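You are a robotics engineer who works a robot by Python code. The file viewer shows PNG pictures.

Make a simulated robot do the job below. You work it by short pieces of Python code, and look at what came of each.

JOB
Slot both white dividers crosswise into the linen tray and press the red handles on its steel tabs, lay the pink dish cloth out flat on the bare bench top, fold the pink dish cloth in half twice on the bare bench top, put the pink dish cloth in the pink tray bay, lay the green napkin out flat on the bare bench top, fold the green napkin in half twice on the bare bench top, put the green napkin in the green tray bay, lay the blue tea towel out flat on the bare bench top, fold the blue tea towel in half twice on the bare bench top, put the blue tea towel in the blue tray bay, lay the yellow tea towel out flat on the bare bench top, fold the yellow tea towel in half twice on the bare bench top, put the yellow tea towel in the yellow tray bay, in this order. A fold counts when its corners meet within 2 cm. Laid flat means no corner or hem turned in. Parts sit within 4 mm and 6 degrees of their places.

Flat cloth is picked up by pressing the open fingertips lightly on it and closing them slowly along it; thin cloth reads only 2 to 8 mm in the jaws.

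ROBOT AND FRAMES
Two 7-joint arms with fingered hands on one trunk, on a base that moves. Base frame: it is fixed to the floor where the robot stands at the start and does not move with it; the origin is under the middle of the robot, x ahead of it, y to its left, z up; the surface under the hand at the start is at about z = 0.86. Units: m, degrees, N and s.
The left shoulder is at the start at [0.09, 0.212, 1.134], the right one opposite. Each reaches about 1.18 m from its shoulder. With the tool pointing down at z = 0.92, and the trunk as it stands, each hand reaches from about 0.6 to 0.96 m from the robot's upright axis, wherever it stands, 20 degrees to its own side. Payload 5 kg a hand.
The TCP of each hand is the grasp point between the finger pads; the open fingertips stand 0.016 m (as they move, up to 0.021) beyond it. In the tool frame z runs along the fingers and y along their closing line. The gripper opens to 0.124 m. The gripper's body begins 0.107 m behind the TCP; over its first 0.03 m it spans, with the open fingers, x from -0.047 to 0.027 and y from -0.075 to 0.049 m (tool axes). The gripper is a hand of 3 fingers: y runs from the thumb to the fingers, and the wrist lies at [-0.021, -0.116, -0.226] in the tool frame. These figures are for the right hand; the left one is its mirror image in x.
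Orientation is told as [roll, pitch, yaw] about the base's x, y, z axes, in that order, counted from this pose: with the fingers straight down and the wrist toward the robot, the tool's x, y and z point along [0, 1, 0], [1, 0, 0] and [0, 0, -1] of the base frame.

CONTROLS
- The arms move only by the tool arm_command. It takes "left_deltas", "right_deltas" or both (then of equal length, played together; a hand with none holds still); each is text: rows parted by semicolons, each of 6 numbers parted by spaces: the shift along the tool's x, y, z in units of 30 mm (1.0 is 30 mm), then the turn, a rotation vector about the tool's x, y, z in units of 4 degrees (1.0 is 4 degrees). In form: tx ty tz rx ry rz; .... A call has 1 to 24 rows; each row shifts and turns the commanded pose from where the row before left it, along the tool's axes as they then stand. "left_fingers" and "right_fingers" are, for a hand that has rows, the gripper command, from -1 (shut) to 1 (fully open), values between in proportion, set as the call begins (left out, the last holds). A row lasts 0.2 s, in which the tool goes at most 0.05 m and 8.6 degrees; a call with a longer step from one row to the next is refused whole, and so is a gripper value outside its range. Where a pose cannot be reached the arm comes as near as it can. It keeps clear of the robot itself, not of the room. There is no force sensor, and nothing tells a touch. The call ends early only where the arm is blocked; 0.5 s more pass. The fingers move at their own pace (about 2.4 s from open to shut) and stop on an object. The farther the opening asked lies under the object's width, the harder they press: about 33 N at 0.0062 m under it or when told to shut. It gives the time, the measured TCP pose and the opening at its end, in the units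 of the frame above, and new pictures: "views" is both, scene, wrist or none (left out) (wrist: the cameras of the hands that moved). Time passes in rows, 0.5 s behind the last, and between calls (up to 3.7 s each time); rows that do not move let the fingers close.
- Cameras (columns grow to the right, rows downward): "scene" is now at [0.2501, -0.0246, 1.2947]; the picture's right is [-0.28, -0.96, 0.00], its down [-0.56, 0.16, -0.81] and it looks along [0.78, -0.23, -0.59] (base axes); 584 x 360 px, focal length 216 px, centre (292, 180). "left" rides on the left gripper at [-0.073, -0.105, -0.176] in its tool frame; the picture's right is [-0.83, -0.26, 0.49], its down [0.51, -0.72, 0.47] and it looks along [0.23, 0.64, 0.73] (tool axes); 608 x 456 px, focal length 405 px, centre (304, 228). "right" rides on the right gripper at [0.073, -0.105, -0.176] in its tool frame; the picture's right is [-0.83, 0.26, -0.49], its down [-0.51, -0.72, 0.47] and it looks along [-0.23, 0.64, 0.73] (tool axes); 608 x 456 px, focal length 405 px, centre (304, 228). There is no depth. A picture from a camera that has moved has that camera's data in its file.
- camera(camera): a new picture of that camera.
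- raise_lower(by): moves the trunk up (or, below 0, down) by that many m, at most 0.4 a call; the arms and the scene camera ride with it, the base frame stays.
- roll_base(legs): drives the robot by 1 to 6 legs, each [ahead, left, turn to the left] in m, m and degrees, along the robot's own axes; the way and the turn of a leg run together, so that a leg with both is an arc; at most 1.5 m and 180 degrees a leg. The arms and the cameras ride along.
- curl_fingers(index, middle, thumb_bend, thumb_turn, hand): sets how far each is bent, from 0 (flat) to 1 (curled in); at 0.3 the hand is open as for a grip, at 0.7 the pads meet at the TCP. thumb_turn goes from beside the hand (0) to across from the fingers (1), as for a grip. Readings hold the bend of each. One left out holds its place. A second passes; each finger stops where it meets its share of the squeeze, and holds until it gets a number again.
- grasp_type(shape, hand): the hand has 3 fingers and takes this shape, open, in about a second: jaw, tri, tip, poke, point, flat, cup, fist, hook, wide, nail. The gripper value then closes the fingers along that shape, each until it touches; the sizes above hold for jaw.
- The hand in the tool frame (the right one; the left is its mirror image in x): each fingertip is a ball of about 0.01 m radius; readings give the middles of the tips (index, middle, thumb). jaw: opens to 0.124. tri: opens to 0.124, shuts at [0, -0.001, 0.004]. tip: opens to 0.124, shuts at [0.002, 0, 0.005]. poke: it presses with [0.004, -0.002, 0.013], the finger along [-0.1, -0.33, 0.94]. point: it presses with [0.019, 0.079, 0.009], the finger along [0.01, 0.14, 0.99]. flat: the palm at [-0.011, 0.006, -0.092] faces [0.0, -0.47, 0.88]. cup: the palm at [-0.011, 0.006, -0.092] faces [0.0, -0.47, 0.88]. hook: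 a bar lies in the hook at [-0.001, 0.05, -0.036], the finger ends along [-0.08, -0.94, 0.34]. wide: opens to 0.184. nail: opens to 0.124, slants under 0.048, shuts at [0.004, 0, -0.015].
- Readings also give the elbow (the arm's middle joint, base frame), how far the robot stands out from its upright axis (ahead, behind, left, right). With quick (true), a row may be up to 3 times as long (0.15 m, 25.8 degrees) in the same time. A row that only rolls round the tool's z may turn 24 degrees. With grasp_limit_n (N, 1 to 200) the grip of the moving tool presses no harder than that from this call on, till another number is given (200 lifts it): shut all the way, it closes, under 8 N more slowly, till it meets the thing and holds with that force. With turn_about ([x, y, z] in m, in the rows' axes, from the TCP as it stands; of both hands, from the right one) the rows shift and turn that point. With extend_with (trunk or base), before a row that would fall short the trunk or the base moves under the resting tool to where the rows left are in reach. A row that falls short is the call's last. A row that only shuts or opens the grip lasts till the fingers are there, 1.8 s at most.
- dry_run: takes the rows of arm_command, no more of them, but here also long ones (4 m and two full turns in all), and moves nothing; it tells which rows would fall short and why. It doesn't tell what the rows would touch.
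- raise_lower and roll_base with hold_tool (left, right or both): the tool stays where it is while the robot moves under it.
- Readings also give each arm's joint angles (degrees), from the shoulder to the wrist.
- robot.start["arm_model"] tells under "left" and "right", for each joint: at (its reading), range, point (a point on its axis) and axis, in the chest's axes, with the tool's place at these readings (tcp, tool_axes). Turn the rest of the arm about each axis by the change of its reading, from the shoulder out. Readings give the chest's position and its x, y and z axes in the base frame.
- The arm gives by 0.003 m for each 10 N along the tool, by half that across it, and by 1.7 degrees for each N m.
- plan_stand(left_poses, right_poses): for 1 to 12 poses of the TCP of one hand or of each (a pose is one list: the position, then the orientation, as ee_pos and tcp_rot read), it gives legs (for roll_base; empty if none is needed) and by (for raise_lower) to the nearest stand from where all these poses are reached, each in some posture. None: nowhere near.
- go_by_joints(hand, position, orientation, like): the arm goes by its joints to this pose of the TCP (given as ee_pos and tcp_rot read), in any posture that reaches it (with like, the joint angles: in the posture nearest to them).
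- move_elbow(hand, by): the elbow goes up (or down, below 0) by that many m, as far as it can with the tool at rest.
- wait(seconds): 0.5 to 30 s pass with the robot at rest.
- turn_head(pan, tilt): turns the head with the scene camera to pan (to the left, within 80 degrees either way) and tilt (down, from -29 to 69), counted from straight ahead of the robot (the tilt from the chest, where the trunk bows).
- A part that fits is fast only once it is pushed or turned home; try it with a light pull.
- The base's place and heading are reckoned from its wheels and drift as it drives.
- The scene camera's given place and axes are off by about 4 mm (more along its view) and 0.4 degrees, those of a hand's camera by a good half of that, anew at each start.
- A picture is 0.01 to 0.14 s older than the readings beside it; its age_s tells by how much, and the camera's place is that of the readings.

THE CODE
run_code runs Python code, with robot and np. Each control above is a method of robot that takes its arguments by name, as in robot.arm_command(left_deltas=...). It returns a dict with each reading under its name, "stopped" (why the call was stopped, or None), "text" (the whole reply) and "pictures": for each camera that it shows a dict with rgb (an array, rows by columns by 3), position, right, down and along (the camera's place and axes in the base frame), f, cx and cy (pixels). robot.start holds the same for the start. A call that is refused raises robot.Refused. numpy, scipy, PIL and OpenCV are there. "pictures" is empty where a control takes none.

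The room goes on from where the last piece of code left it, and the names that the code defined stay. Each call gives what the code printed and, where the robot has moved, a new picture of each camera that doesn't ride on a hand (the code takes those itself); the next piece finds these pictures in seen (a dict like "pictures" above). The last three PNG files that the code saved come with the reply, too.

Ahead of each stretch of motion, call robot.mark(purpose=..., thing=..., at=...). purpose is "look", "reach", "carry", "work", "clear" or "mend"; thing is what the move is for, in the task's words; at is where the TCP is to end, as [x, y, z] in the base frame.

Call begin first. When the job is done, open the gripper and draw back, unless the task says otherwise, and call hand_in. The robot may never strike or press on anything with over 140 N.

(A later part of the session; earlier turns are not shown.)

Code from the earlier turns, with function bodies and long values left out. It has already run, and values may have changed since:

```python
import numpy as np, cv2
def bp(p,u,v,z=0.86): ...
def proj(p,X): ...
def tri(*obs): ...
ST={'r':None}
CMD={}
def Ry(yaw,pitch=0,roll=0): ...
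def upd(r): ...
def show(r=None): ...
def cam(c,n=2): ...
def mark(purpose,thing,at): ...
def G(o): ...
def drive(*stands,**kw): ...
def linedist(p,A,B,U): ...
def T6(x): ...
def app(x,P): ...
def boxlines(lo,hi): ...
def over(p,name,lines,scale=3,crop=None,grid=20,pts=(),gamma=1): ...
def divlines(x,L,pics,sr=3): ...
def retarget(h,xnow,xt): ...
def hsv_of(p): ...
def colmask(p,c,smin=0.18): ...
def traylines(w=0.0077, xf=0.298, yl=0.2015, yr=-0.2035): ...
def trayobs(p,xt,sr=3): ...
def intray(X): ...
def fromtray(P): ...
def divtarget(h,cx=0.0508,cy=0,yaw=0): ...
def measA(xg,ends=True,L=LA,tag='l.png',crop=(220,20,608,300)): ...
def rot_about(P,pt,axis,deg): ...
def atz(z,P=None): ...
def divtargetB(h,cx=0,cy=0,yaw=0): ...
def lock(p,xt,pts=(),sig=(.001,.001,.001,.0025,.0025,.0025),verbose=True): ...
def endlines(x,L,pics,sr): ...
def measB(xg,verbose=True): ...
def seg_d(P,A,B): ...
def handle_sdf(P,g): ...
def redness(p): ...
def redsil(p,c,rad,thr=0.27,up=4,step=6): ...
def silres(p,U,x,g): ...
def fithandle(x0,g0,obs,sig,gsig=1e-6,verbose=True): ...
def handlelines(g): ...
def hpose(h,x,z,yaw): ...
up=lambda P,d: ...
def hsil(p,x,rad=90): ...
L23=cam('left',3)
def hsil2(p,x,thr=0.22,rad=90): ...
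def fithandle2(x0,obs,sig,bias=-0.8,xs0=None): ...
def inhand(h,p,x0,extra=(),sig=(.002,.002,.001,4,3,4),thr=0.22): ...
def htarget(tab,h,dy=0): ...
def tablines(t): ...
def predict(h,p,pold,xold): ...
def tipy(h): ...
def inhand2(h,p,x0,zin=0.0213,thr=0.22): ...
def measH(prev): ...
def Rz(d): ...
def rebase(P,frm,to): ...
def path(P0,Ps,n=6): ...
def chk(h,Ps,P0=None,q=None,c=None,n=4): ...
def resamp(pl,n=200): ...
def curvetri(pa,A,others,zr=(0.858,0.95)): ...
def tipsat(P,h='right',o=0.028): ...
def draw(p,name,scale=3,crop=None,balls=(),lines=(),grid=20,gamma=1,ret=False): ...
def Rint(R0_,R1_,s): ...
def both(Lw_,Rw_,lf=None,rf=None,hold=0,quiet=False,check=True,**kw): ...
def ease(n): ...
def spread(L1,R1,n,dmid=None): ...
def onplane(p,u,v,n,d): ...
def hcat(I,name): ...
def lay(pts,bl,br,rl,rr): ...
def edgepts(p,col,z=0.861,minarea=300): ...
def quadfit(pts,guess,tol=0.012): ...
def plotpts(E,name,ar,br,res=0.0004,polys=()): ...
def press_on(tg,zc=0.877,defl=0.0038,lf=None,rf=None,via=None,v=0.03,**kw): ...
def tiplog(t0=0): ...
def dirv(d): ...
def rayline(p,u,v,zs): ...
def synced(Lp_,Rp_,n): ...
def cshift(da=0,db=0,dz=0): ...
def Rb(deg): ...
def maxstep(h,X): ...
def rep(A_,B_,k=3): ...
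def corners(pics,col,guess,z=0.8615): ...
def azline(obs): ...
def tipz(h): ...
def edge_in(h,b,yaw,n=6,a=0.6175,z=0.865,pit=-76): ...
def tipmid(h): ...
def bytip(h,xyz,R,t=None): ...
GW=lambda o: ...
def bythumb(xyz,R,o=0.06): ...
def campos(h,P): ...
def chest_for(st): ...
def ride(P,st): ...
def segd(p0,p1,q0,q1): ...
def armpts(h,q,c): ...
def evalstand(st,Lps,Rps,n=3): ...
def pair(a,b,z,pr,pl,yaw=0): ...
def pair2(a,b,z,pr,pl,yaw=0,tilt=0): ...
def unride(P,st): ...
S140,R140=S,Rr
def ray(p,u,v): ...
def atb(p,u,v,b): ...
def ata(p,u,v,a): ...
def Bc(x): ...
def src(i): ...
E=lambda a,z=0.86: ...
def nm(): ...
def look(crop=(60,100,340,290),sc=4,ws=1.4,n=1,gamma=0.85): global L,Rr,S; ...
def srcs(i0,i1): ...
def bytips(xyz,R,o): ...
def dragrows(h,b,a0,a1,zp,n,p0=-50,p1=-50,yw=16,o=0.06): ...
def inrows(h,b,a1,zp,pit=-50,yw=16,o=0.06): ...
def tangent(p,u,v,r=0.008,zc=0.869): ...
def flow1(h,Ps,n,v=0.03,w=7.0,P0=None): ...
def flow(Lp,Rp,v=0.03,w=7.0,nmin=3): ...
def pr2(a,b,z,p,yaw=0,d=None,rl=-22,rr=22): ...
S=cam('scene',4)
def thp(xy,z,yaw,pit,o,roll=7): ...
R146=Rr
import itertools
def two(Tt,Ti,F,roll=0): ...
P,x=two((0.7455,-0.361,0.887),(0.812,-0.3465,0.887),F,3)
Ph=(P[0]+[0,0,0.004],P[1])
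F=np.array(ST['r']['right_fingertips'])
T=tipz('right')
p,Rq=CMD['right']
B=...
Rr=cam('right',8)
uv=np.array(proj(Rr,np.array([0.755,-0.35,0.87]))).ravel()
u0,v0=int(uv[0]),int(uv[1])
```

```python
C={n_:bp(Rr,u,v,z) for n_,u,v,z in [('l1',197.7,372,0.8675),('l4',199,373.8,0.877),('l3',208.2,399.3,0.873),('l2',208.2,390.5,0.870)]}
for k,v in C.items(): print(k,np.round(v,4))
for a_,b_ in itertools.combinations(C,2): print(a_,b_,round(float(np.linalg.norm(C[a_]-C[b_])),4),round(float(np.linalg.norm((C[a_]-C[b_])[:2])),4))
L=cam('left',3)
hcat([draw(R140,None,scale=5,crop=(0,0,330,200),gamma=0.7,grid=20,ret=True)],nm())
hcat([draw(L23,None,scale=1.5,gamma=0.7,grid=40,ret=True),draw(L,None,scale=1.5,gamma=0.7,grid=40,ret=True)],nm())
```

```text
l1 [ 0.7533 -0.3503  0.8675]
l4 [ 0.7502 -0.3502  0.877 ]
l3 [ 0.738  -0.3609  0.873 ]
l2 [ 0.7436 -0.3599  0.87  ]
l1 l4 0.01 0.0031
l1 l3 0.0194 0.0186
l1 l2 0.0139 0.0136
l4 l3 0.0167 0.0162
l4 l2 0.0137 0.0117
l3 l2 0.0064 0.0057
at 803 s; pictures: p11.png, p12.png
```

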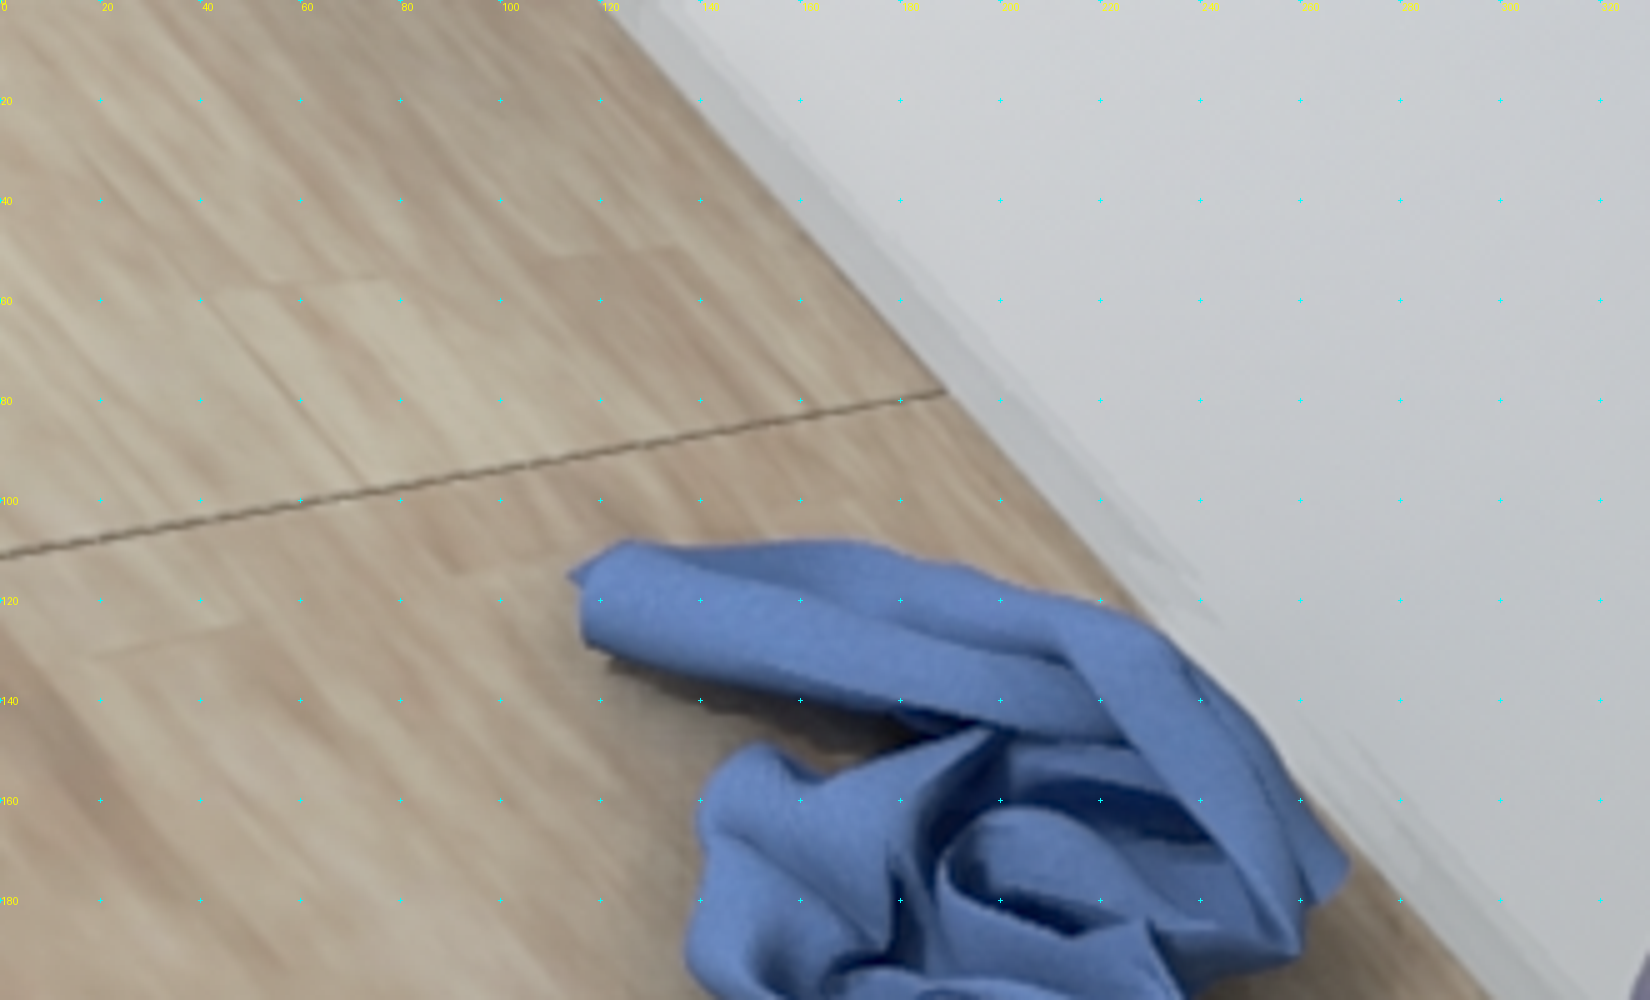

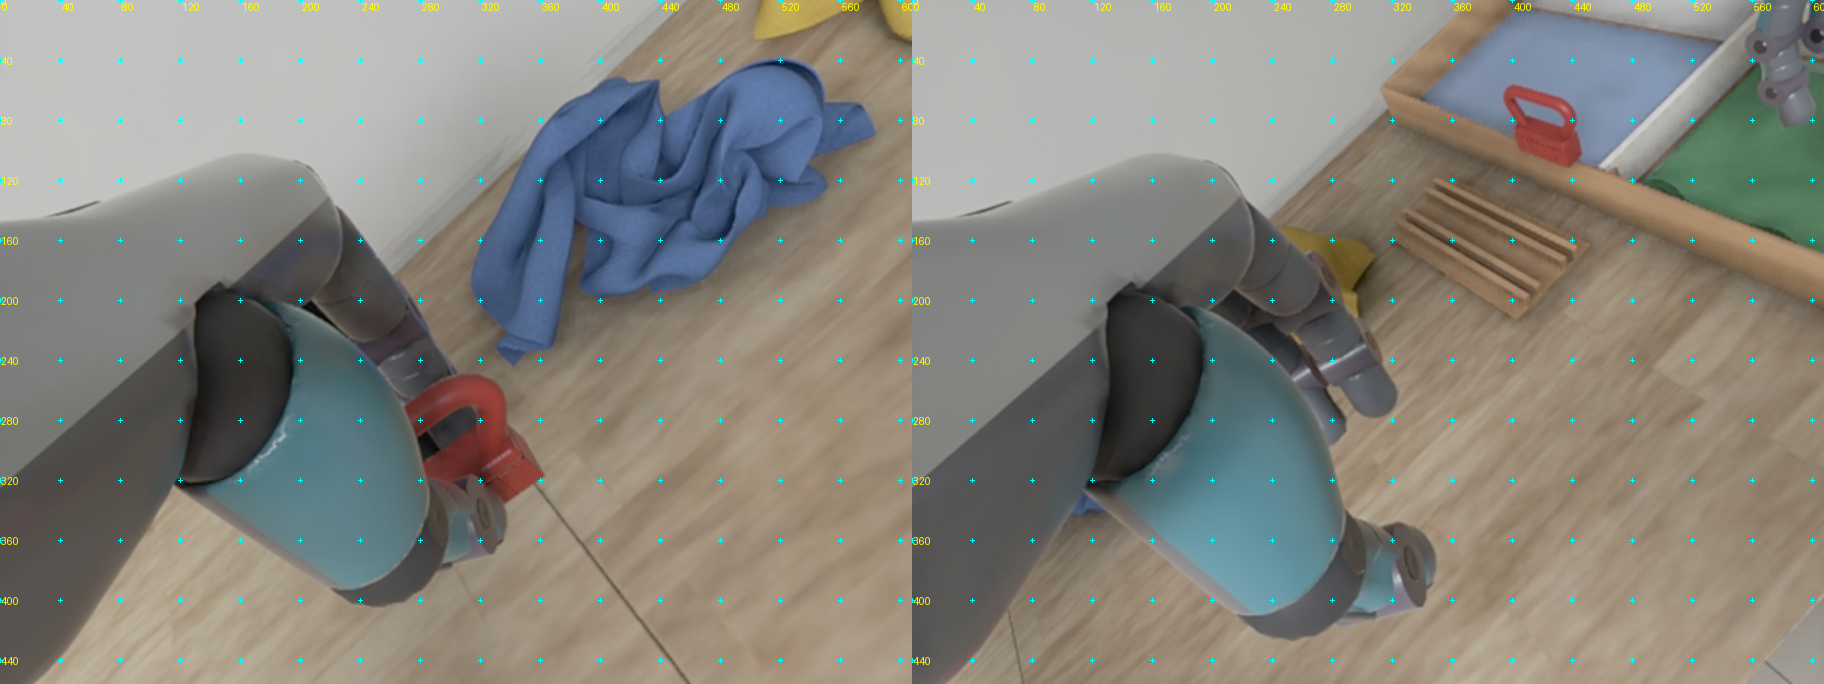

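```python
print('tip',tri((L23,342,243),(R140,113.5,115)))
for n_,u,v,z in [('tube end top',120,118,0.878),('tube mid',160,124,0.882),('tube far',210,138,0.885)]:
    print(n_,np.round(bp(R140,u,v,z),3))
for n_,u,v,z in [('tube end top',355,232,0.878),('tube mid',364,190,0.882)]:
    print(n_,np.round(bp(L23,u,v,z),3))
PG=(np.array([1.115,0.262,0.875]),Ry(50,-0.8,0))
sv=dict(CMD)
CMD['right']=(np.array([0.775,-0.40,1.04]),Ry(12,0,3))
for st in [(0.24,0.42,0),(0.22,0.38,0),(0.20,0.42,0),(0.24,0.36,0),(0.26,0.42,0)]:
    print(st,evalstand(st,[ride(CMD['left'],st)],[PG]),np.round(ride(CMD['right'],st)[0],3))
CMD.update(sv)
print([k for k in ST['r'].keys()])
print(ST['r'].get('stands out'),ST['r']['text'][-900:])
```

```text
tip (array([1.1035, 0.2879, 0.8625]), [array([2.3, 2.5]), array([ 2.2, -1.5])])
tube end top [1.092 0.269 0.878]
tube mid [1.127 0.246 0.882]
tube far [1.171 0.207 0.885]
tube end top [1.095 0.273 0.878]
tube mid [1.12  0.242 0.882]
(0.24, 0.42, 0) (np.float64(0.0), np.float64(-0.096), np.float64(0.423), [142, 63, -81, 135, 78, -91, 80], [102, 41, -61, 85, 80, -66, -13]) [1.032 0.309 1.04 ]
(0.22, 0.38, 0) (np.float64(0.0), np.float64(-0.125), np.float64(0.423), [142, 63, -81, 135, 78, -91, 80], [104, 36, -62, 82, 79, -66, -12]) [1.012 0.269 1.04 ]
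(0.2, 0.42, 0) (np.float64(0.0), np.float64(-0.089), np.float64(0.423), [142, 63, -81, 135, 78, -91, 80], [104, 37, -61, 77, 81, -66, -17]) [0.992 0.309 1.04 ]
(0.24, 0.36, 0) (np.float64(0.0), np.float64(-0.145), np.float64(0.423), [142, 63, -81, 135, 78, -91, 80], [103, 37, -62, 86, 77, -66, -8]) [1.032 0.249 1.04 ]
(0.26, 0.42, 0) (np.float64(0.0), np.float64(-0.1), np.float64(0.423), [142, 63, -81, 135, 78, -91, 80], [101, 43, -61, 89, 80, -66, -11]) [1.052 0.309 1.04 ]
['stopped', 'text', 'clock', 'left_ee_pos', 'left_tcp_rot', 'left_opening', 'left_shape', 'left_bend', 'left_fingertips', 'left_joint angles', 'left_elbow', 'right_ee_pos', 'right_tcp_rot', 'right_opening', 'right_shape', 'right_bend', 'right_fingertips', 'right_joint angles', 'right_elbow', "right joints allow a turn about the tool's z of", 'trunk travel left (down, up)', 'robot x, y, heading', 'stands out', 'chest position', 'chest axes', 'head pan, tilt', 'pictures']
[0.852, 0.289, 0.699, 0.603] [[-0.0093, 0.03, 0.0054], [0.0162, 0.0305, 0.0049], [-0.0003, -0.0319, 0.0046]]
left_joint angles: [142.1, 62.8, -80.8, 134.6, 78.2, -91.2, 80.0]
left_elbow: [0.7974, 0.2648, 1.2197]
right_ee_pos: [0.6499, -0.5721, 0.9584]
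right_tcp_rot: [5.2, 2.8, -22.9]
right_opening: 0.0482
right_shape: fingers
right_bend: [0.59, 0.95, 0.55, 1.0]
right_fingertips: [[0.0075, 0.0263, 0.0046], [-0.0137, -0.014, -0.0591], [-0.0013, -0.0363, 0.0039]]
right_joint angles: [107.2, 42.3, -61.5, 105.7, 64.7, -79.9, 39.6]
right_elbow: [0.127, -0.6543, 1.0439]
right joints allow a turn about the tool's z of: [160.0, -190.0]
trunk travel left (down, up): [-0.326, 0.238]
robot x, y, heading: [0.1376, 0.0309, -42.6]
stands out: [0.852, 0.289, 0.699, 0.603]
chest position: [0.1933, -0.0205, 1.1459]
chest axes: [[0.6119, -0.5631, -0.5554], [0.6772, 0.7358, 0.0], [0.4087, -0.3761, 0.8316]]
head pan, tilt: [-16.2, 35.9]
at 803 s; pictures: none, as the robot has not moved
```

```python
mark('reach','blue tea towel',[1.105,0.262,0.875])
_,B=flow(None,[(np.array([0.775,-0.385,1.0]),Ry(0,2,4)),(np.array([0.775,-0.375,1.04]),Ry(12,0,3))],v=0.02)
r=both(None,B,rf=G(0.05),quiet=True)
drive((0.23,0.42,0))
show(); print(ST['r']['right_shape'],ST['r']['right_fingertips'])
look(crop=(150,60,450,260),sc=5,n=3)
```

```text
t 808.7 stopped: None base [ 0.2305  0.4228 -0.3   ] chest z 1.1461
  left [0.8207 0.6108 1.1001] [-5.  -0.2  7.1] open 0.041 elb [0.56 1.04 1.22] q [142  63 -81 135  78 -91  80] err [0. 0. 0.]
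  right [1.0097 0.3319 1.0412] [ 3.  -0.1 39.2] open 0.0496 elb [ 0.69 -0.08  1.07] q [112  41 -58 102  78 -79  18] err [0. 0. 0.]
t 808.7 stopped: None base [ 0.2305  0.4228 -0.3   ] chest z 1.1461
  left [0.8207 0.6108 1.1001] [-5.  -0.2  7.1] open 0.041 elb [0.56 1.04 1.22] q [142  63 -81 135  78 -91  80] err [0. 0. 0.]
  right [1.0097 0.3319 1.0412] [ 3.  -0.1 39.2] open 0.0496 elb [ 0.69 -0.08  1.07] q [112  41 -58 102  78 -79  18] err [0. 0. 0.]
jaw [[0.0089, 0.0348, 0.005], [-0.0161, 0.0339, 0.0042], [0.0002, -0.036, 0.0032]]
at 809 s; pictures: scene, p13.png, p14.png
```

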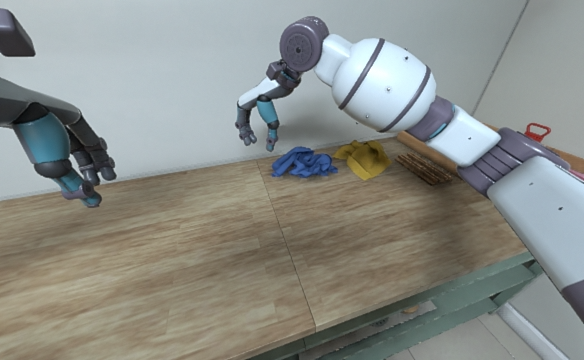

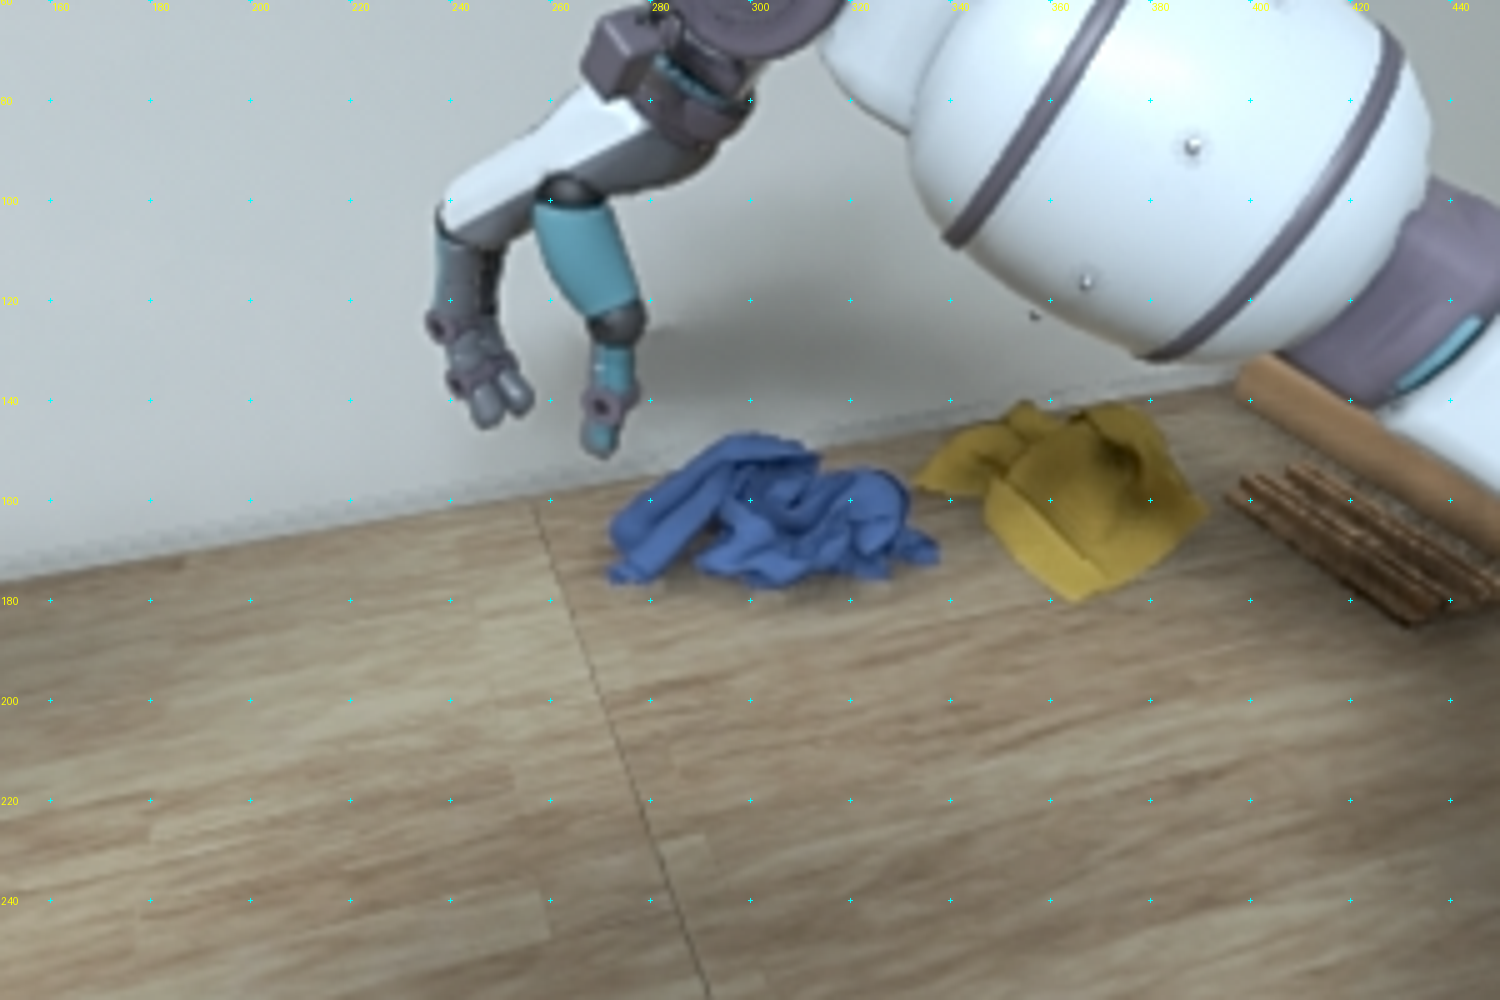

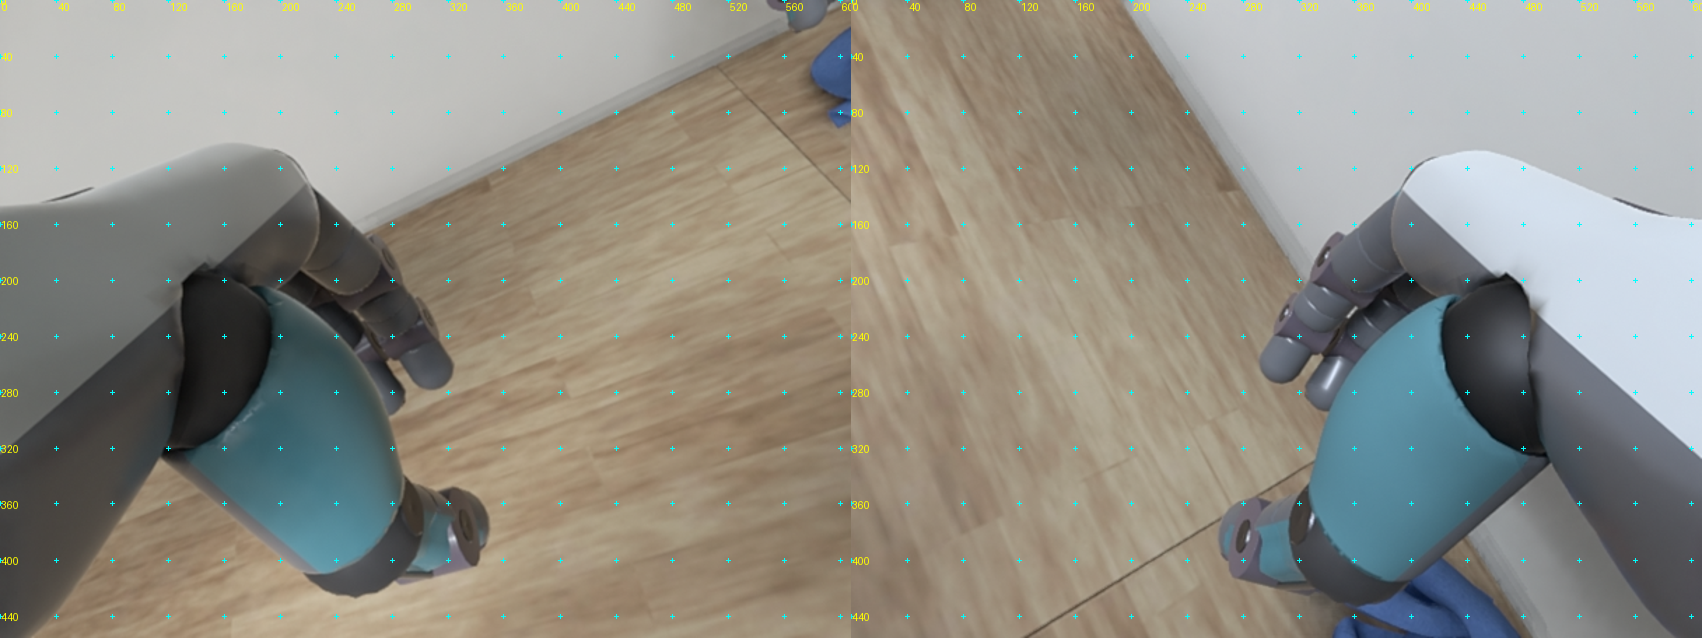

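```python
print(tri((S,272,176),(L,598,90)))
_,B=flow(None,[(np.array([1.06,0.27,0.985]),Ry(42,0,1)),(np.array([1.083,0.248,0.935]),Ry(44,-0.8,0))],v=0.025)
r=both(None,B)
Rr=cam('right',4); L=cam('left',4); S=cam('scene',4); R148,L148,S148=Rr,L,S
draw(Rr,nm(),scale=4,crop=(160,180,520,456),gamma=0.6,grid=20)
hcat([draw(L,None,scale=10,crop=(548,20,608,110),gamma=0.6,grid=10,ret=True),draw(S,None,scale=14,crop=(255,135,345,190),gamma=0.6,grid=10,ret=True)],nm())
```

```text
(array([1.0902, 0.291 , 0.8682]), [array([-0.2,  0.4]), array([ 0.6, -1.3])])
t 811.0 stopped: None base [ 0.2305  0.4224 -0.3   ] chest z 1.1458
  left [0.823 0.609 1.101] [-4.7 -0.2  7.1] open 0.041 elb [0.56 1.04 1.22] q [142  63 -81 135  78 -91  80] err [ 2.4 -1.9  0.9]
  right [1.0823 0.2461 0.9361] [ 0.2 -0.7 43.8] open 0.0496 elb [ 0.67 -0.1   1.03] q [104  44 -58  91  78 -70  -3] err [-0.7 -1.9  1.1]
at 811 s; pictures: scene, p15.png, p16.png
```

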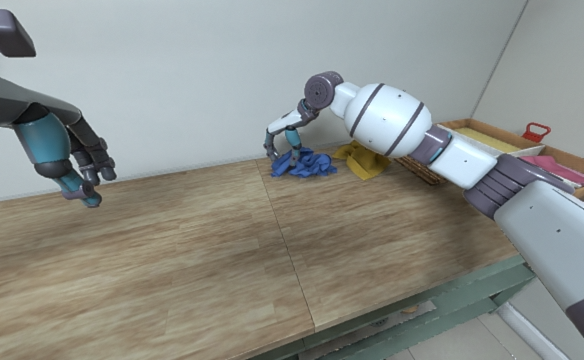

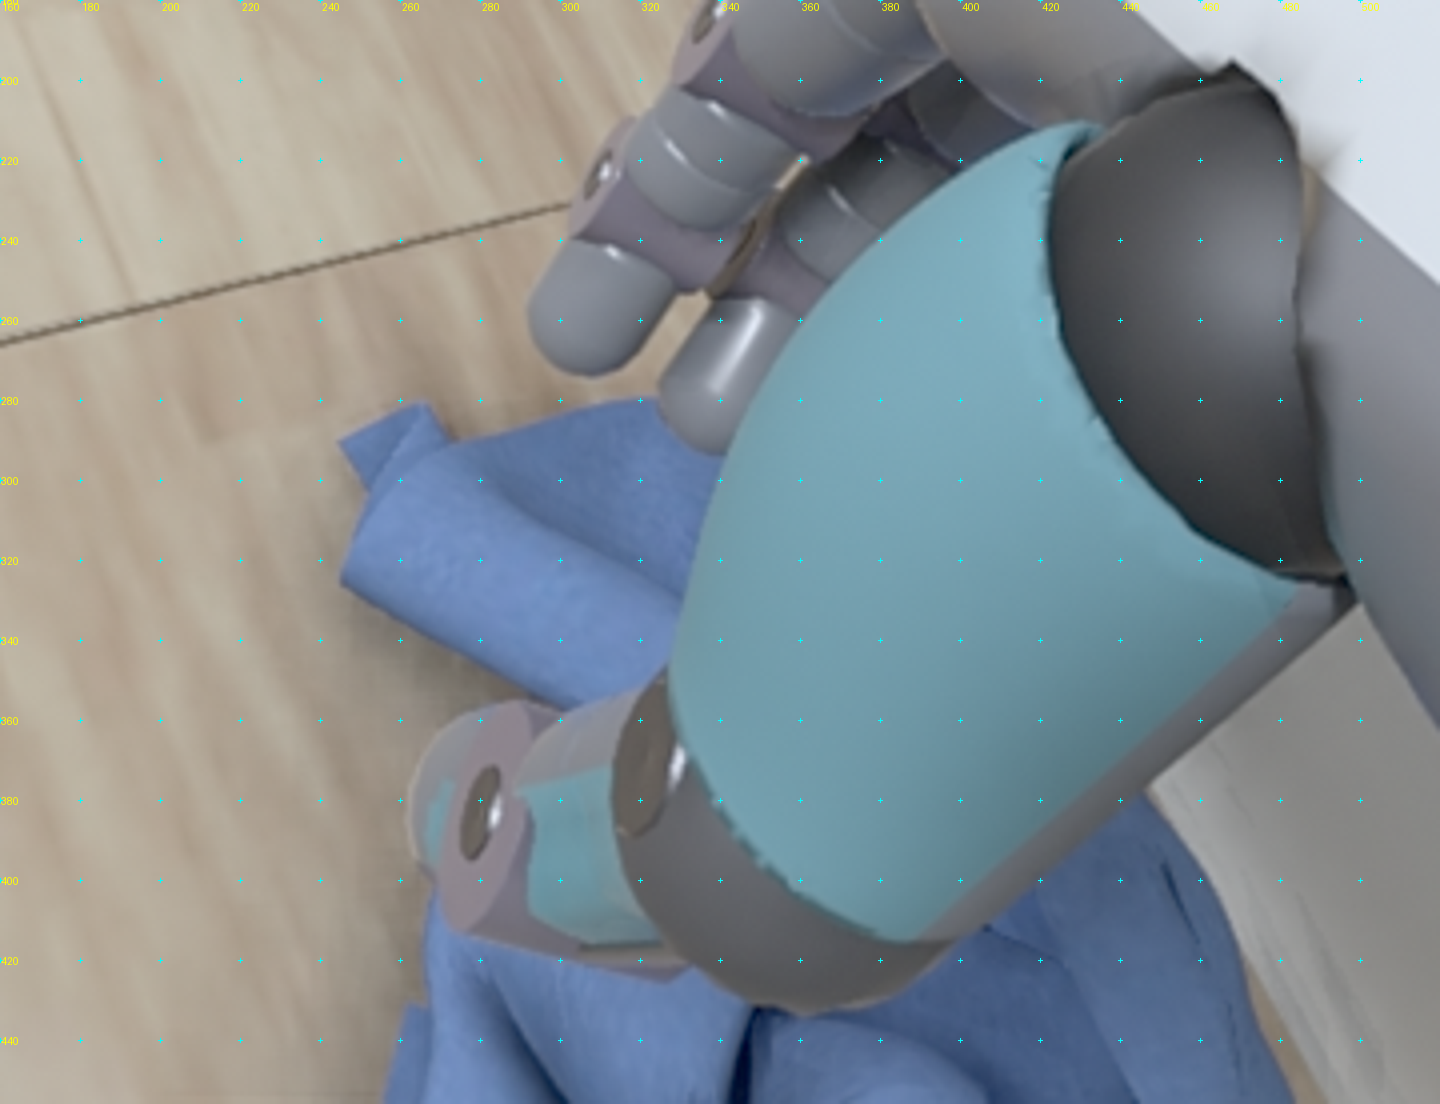

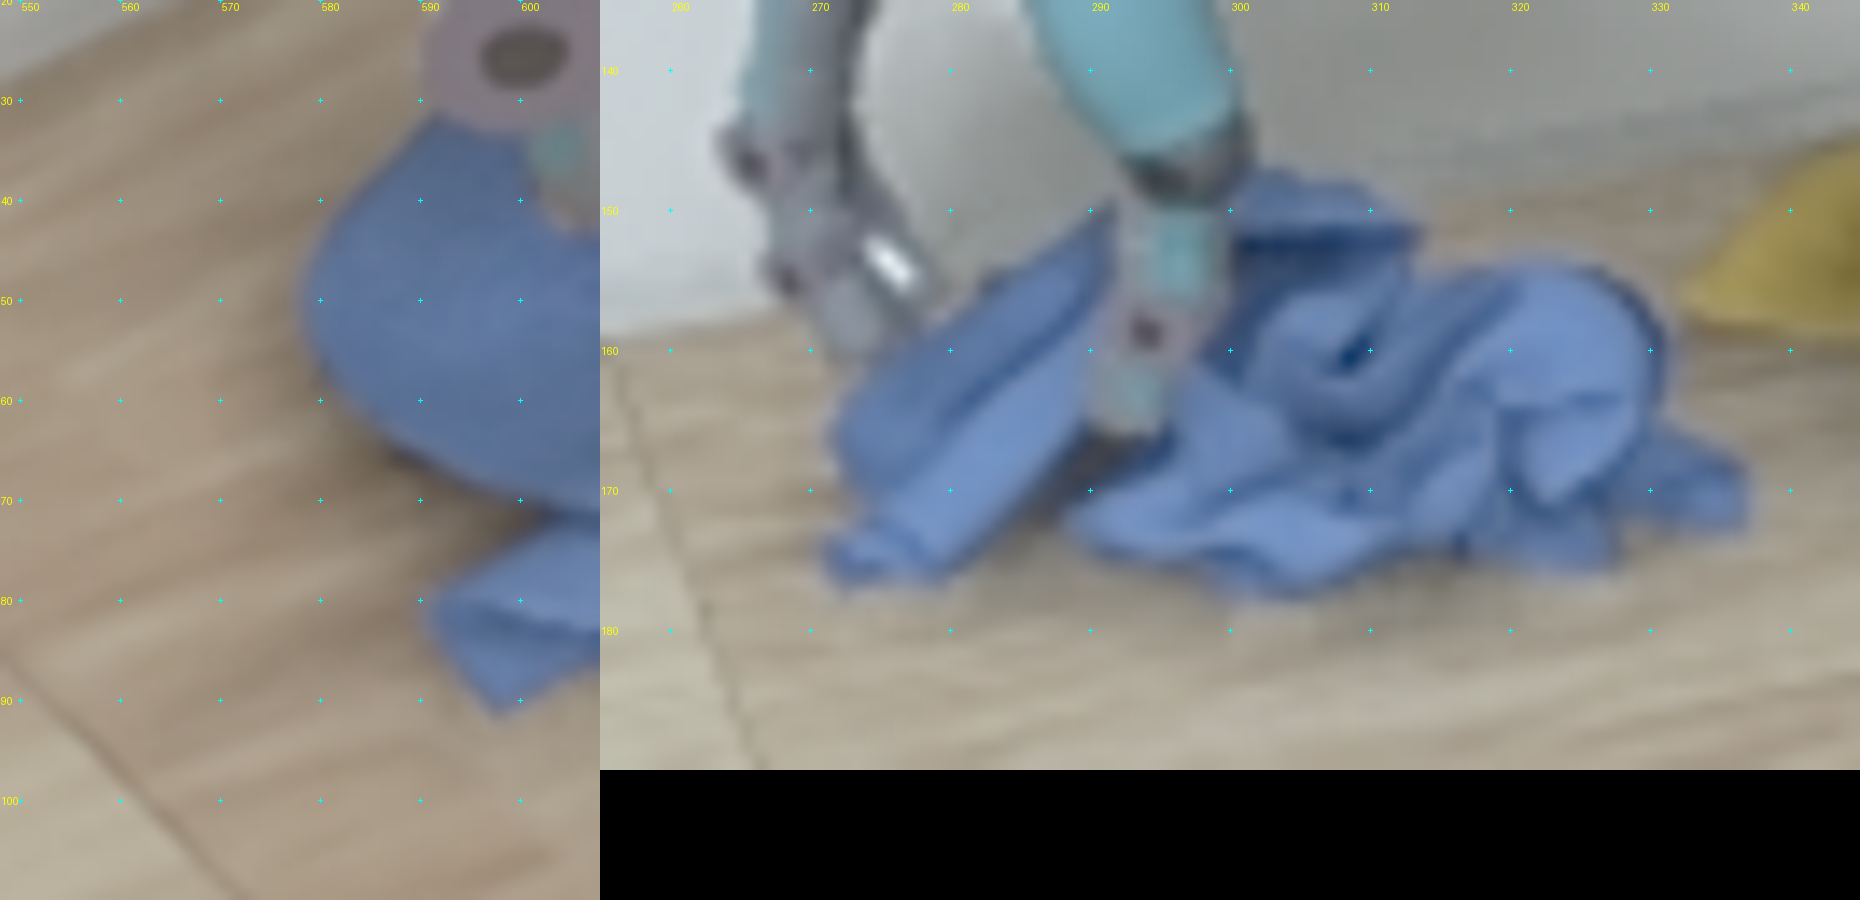

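```python
print('tip',tri((Rr,244.5,290),(L,598,91.5),(S,272.3,177.7)))
print('fold',tri((Rr,266,280.5),(L,590.5,80)))
pts_={n_:bp(Rr,u,v,z) for n_,u,v,z in [('near end',245,325,0.872),('far end',273,290,0.876),('near side',305,357,0.874),('valley',330,330,0.882),('dome',322,280,0.872)]}
for k,v in pts_.items(): print(k,np.round(v,4))
ax=pts_['near side']-pts_['near end']; ax[2]=0; ax/=np.linalg.norm(ax); print(ax,np.degrees(np.arctan2(ax[1],ax[0]))+90)
mid=(pts_['near end']+pts_['far end'])/2
pc=mid+0.016*ax; yw=np.degrees(np.arctan2(ax[1],ax[0]))+90
PG=(np.r_[pc[:2],0.875],Ry(yw,-0.8,0)); print(np.round(PG[0],4))
T=tipsat(PG,'right',0.042)
hcat([draw(Rr,None,scale=4,crop=(200,240,400,420),gamma=0.6,grid=20,balls=T,ret=True),draw(L23,None,scale=5,crop=(290,140,430,280),gamma=0.6,grid=20,balls=[t+[0.013,-0.003,0] for t in T],ret=True)],nm())
```

```text
tip (array([1.0947, 0.2875, 0.8603]), [array([0.4, 0.7]), array([0.2, 0.9]), array([-0.2, -0.3])])
fold (array([1.1097, 0.2883, 0.8685]), [array([ 0.6, -0.5]), array([0.3, 0.4])])
near end [1.0785 0.263  0.872 ]
far end [1.1063 0.2782 0.876 ]
near side [1.1091 0.2289 0.874 ]
valley [1.1316 0.2377 0.882 ]
dome [1.1533 0.2747 0.872 ]
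[ 0.668  -0.7442  0.    ] 41.909566294675756
[1.1031 0.2587 0.875 ]
at 811 s; pictures: p17.png
```

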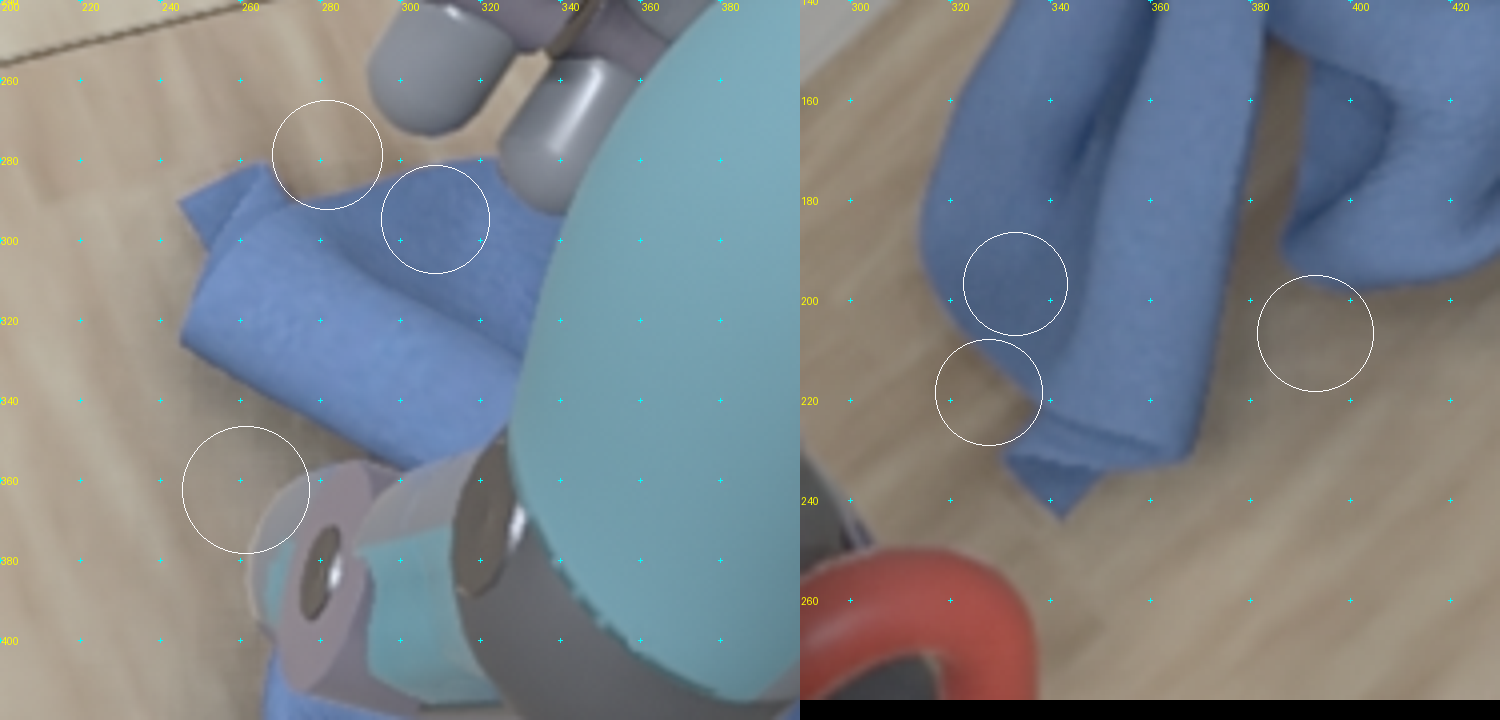

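```python
pc=mid+0.013*ax+0.001*np.array([0.744,0.668,0]); Rq=Ry(42,-0.8,0)
mark('reach','blue tea towel',[pc[0],pc[1],0.875])
p,R0_=CMD['right']
B=[(np.r_[p[:2]+(pc[:2]-p[:2])*s,z],Rint(R0_,Rq,s)) for s,z in [(0.3,0.931),(0.7,0.923),(1,0.911),(1,0.897),(1,0.885),(1,0.877),(1,0.874)]]
both(None,B,rf=G(0.044),grasp_limit_n=12,quiet=True)
print(np.round(tipz('right'),4).tolist())
p,Rq=CMD['right']
both(None,[(p+np.array([0,0,-0.0005]),Rq)]*7,rf=-1,grasp_limit_n=12)
mark('carry','blue tea towel',[0.70,0.33,1.45])
p,Rq=CMD['right']
B=[(p+np.array([da,db,dz]),Rq) for da,db,dz in [(0,0,0.006),(-0.001,0,0.016),(-0.004,0.001,0.032),(-0.009,0.002,0.052),(-0.015,0.004,0.075),(-0.022,0.006,0.098),(-0.027,0.008,0.115),(-0.03,0.009,0.125)]]
both(None,B,grasp_limit_n=15)
Rr=cam('right',2); S=cam('scene',3)
hcat([draw(Rr,None,scale=3,crop=(200,200,480,456),gamma=0.6,grid=20,ret=True),draw(S,None,scale=7,crop=(230,90,370,200),gamma=0.6,grid=20,ret=True)],nm())
```

```text
[[1.1185, 0.288, 0.872], [1.1348, 0.2711, 0.8728], [1.0781, 0.2405, 0.8722]]
t 815.4 stopped: None base [ 0.2305  0.4224 -0.3   ] chest z 1.1462
  left [0.8206 0.6078 1.1007] [-4.7 -0.2  7.1] open 0.041 elb [0.56 1.04 1.22] q [142  63 -81 135  78 -91  80] err [-0.1 -3.   0.6]
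  right [1.1008 0.2588 0.8778] [ 0.3 -0.5 42.1] open 0.0 elb [ 0.67 -0.09  1.01] q [102  42 -60  88  75 -66  -2] err [-1.  -2.8  4.3]
t 817.5 stopped: None base [ 0.2305  0.4224 -0.3   ] chest z 1.1461
  left [0.8219 0.6077 1.1013] [-4.7 -0.2  7.1] open 0.041 elb [0.56 1.04 1.22] q [142  63 -81 135  78 -91  80] err [ 1.2 -3.1  1.2]
  right [1.0727 0.2694 0.9974] [ 0.3 -0.7 42.1] open 0.0 elb [ 0.68 -0.09  1.06] q [109  42 -57  93  78 -75   3] err [ 0.9 -1.2 -1.1]
at 818 s; pictures: scene, p18.png
```

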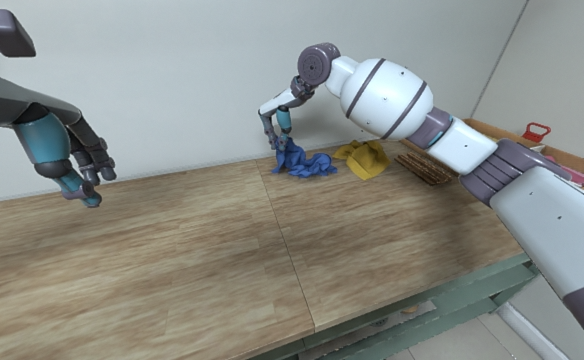

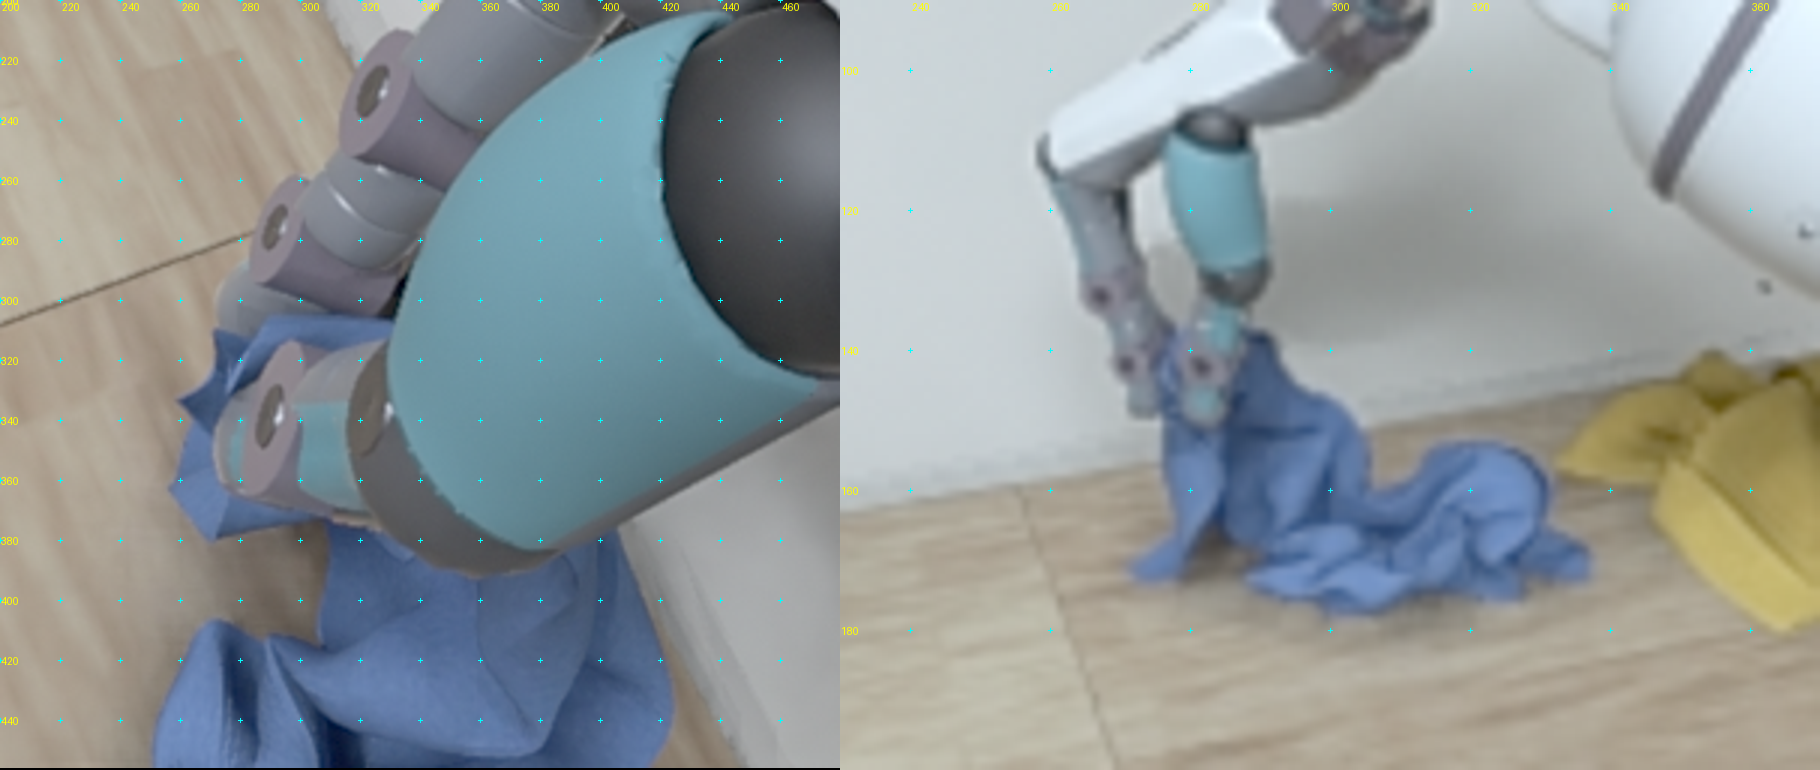

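```python
H=(np.array([0.955,0.34,1.43]),Ry(35,-24,5))
_,B=flow(None,[(np.array([1.03,0.29,1.18]),Ry(40,-10,2)),H],v=0.032); rep(None,B,6)
r=both(None,B,quiet=True)
if r is not None:
    drive((-0.02,0.42,0))
    look(crop=(130,0,430,300),sc=3.5,n=2)
```

```text
right step (np.float64(0.031), np.float64(1.8)) [[110, 43, -57, 94, 78, -75, 4], [117, 43, -51, 97, 82, -79, 11], [128, 40, -46, 98, 83, -82, 21], [135, 37, -44, 96, 83, -84, 26]] e 0.0002
t 824.3 stopped: None base [-0.0145  0.4204 -0.1   ] chest z 1.1462
  left [0.5766 0.609  1.1019] [-4.9 -0.1  7.5] open 0.041 elb [0.31 1.04 1.22] q [142  63 -81 135  78 -91  80] err [0. 0. 0.]
  right [0.7116 0.3399 1.4293] [  5.3 -24.   35.4] open 0.0 elb [ 0.46 -0.06  1.24] q [135  37 -45  95  83 -84  26] err [0. 0. 0.]
at 827 s; pictures: scene, p19.png, p20.png
```

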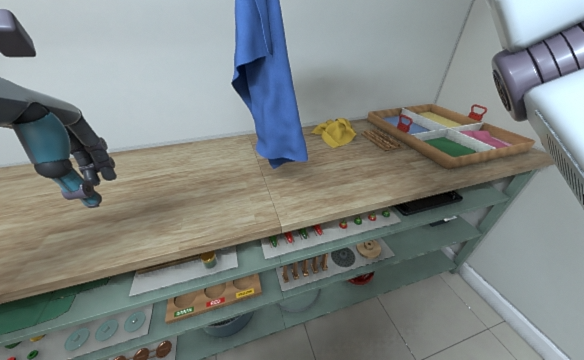

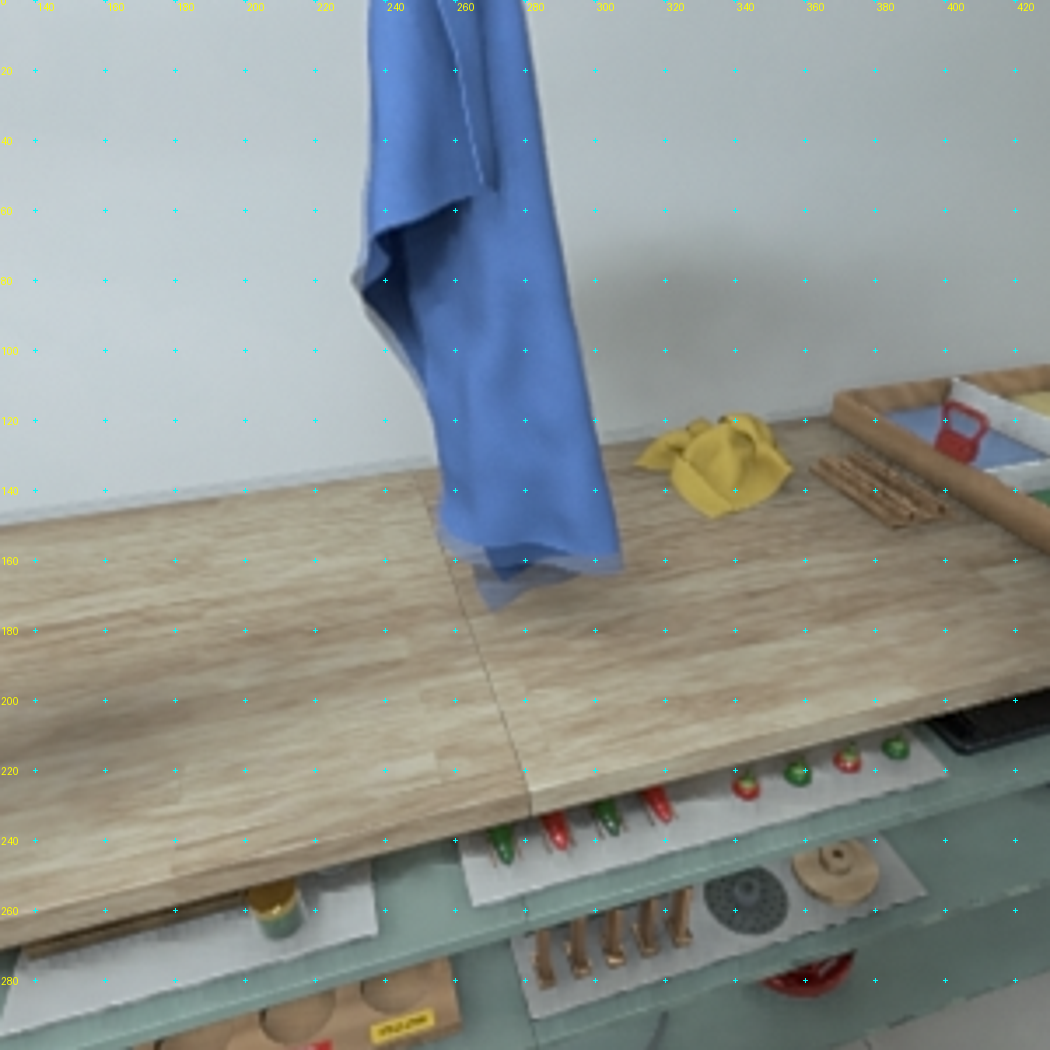

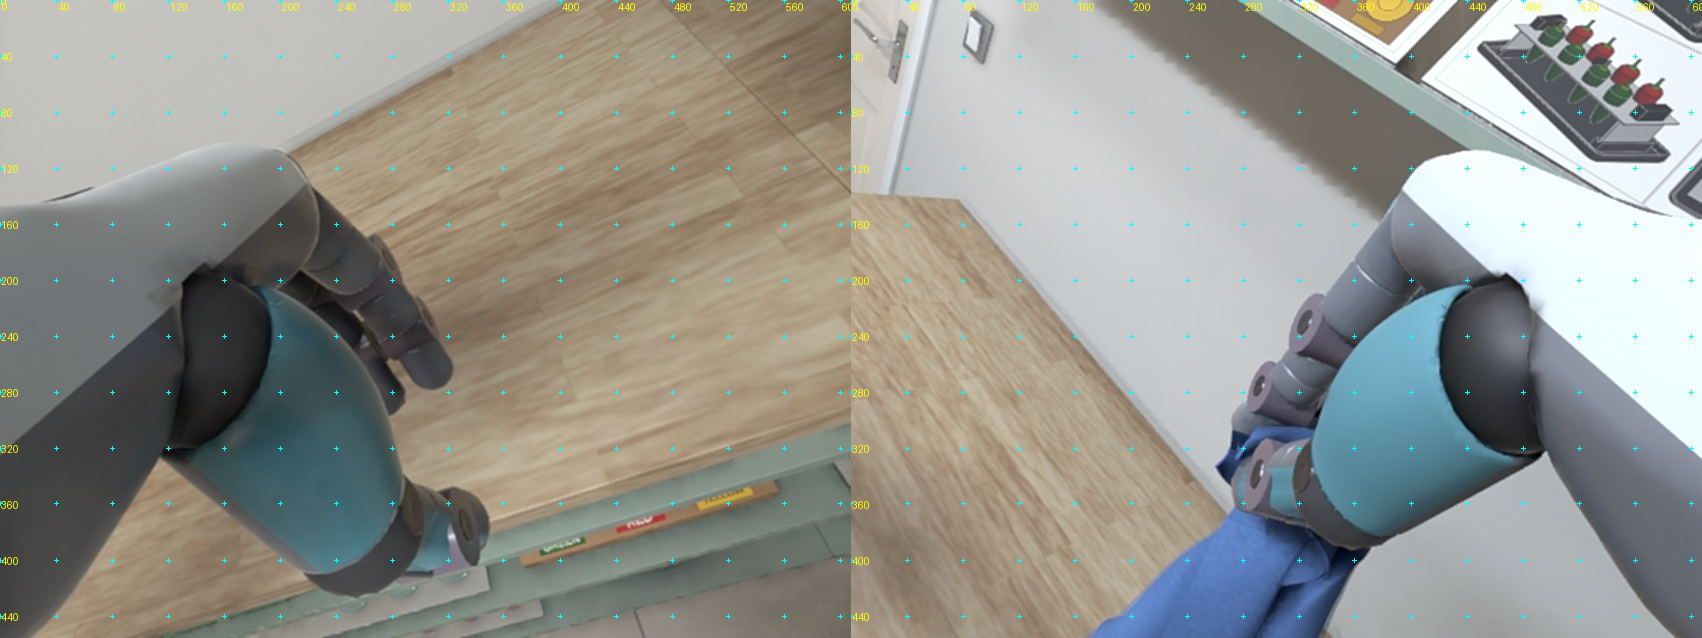

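```python
S=cam('scene',1); S2_=cam('scene',1)
hcat([draw(S,None,scale=5.5,crop=(200,0,340,190),gamma=0.7,grid=20,ret=True),draw(S2_,None,scale=5.5,crop=(200,0,340,190),gamma=0.7,grid=20,ret=True)],nm())
print(np.round(S['position'],3))
for n_,u,v in [('c1',268,53),('left',231,80),('botL',256,152),('bot',272,168),('botR',306,160)]:
    print(n_,np.round(ata(S,u,v,0.71),3))
```

```text
[0.238 0.397 1.299]
c1 [0.71  0.305 1.252]
left [0.71  0.382 1.209]
botL [0.71  0.35  1.044]
bot [0.71  0.314 0.991]
botR [0.71  0.219 0.998]
at 829 s; pictures: p21.png
```

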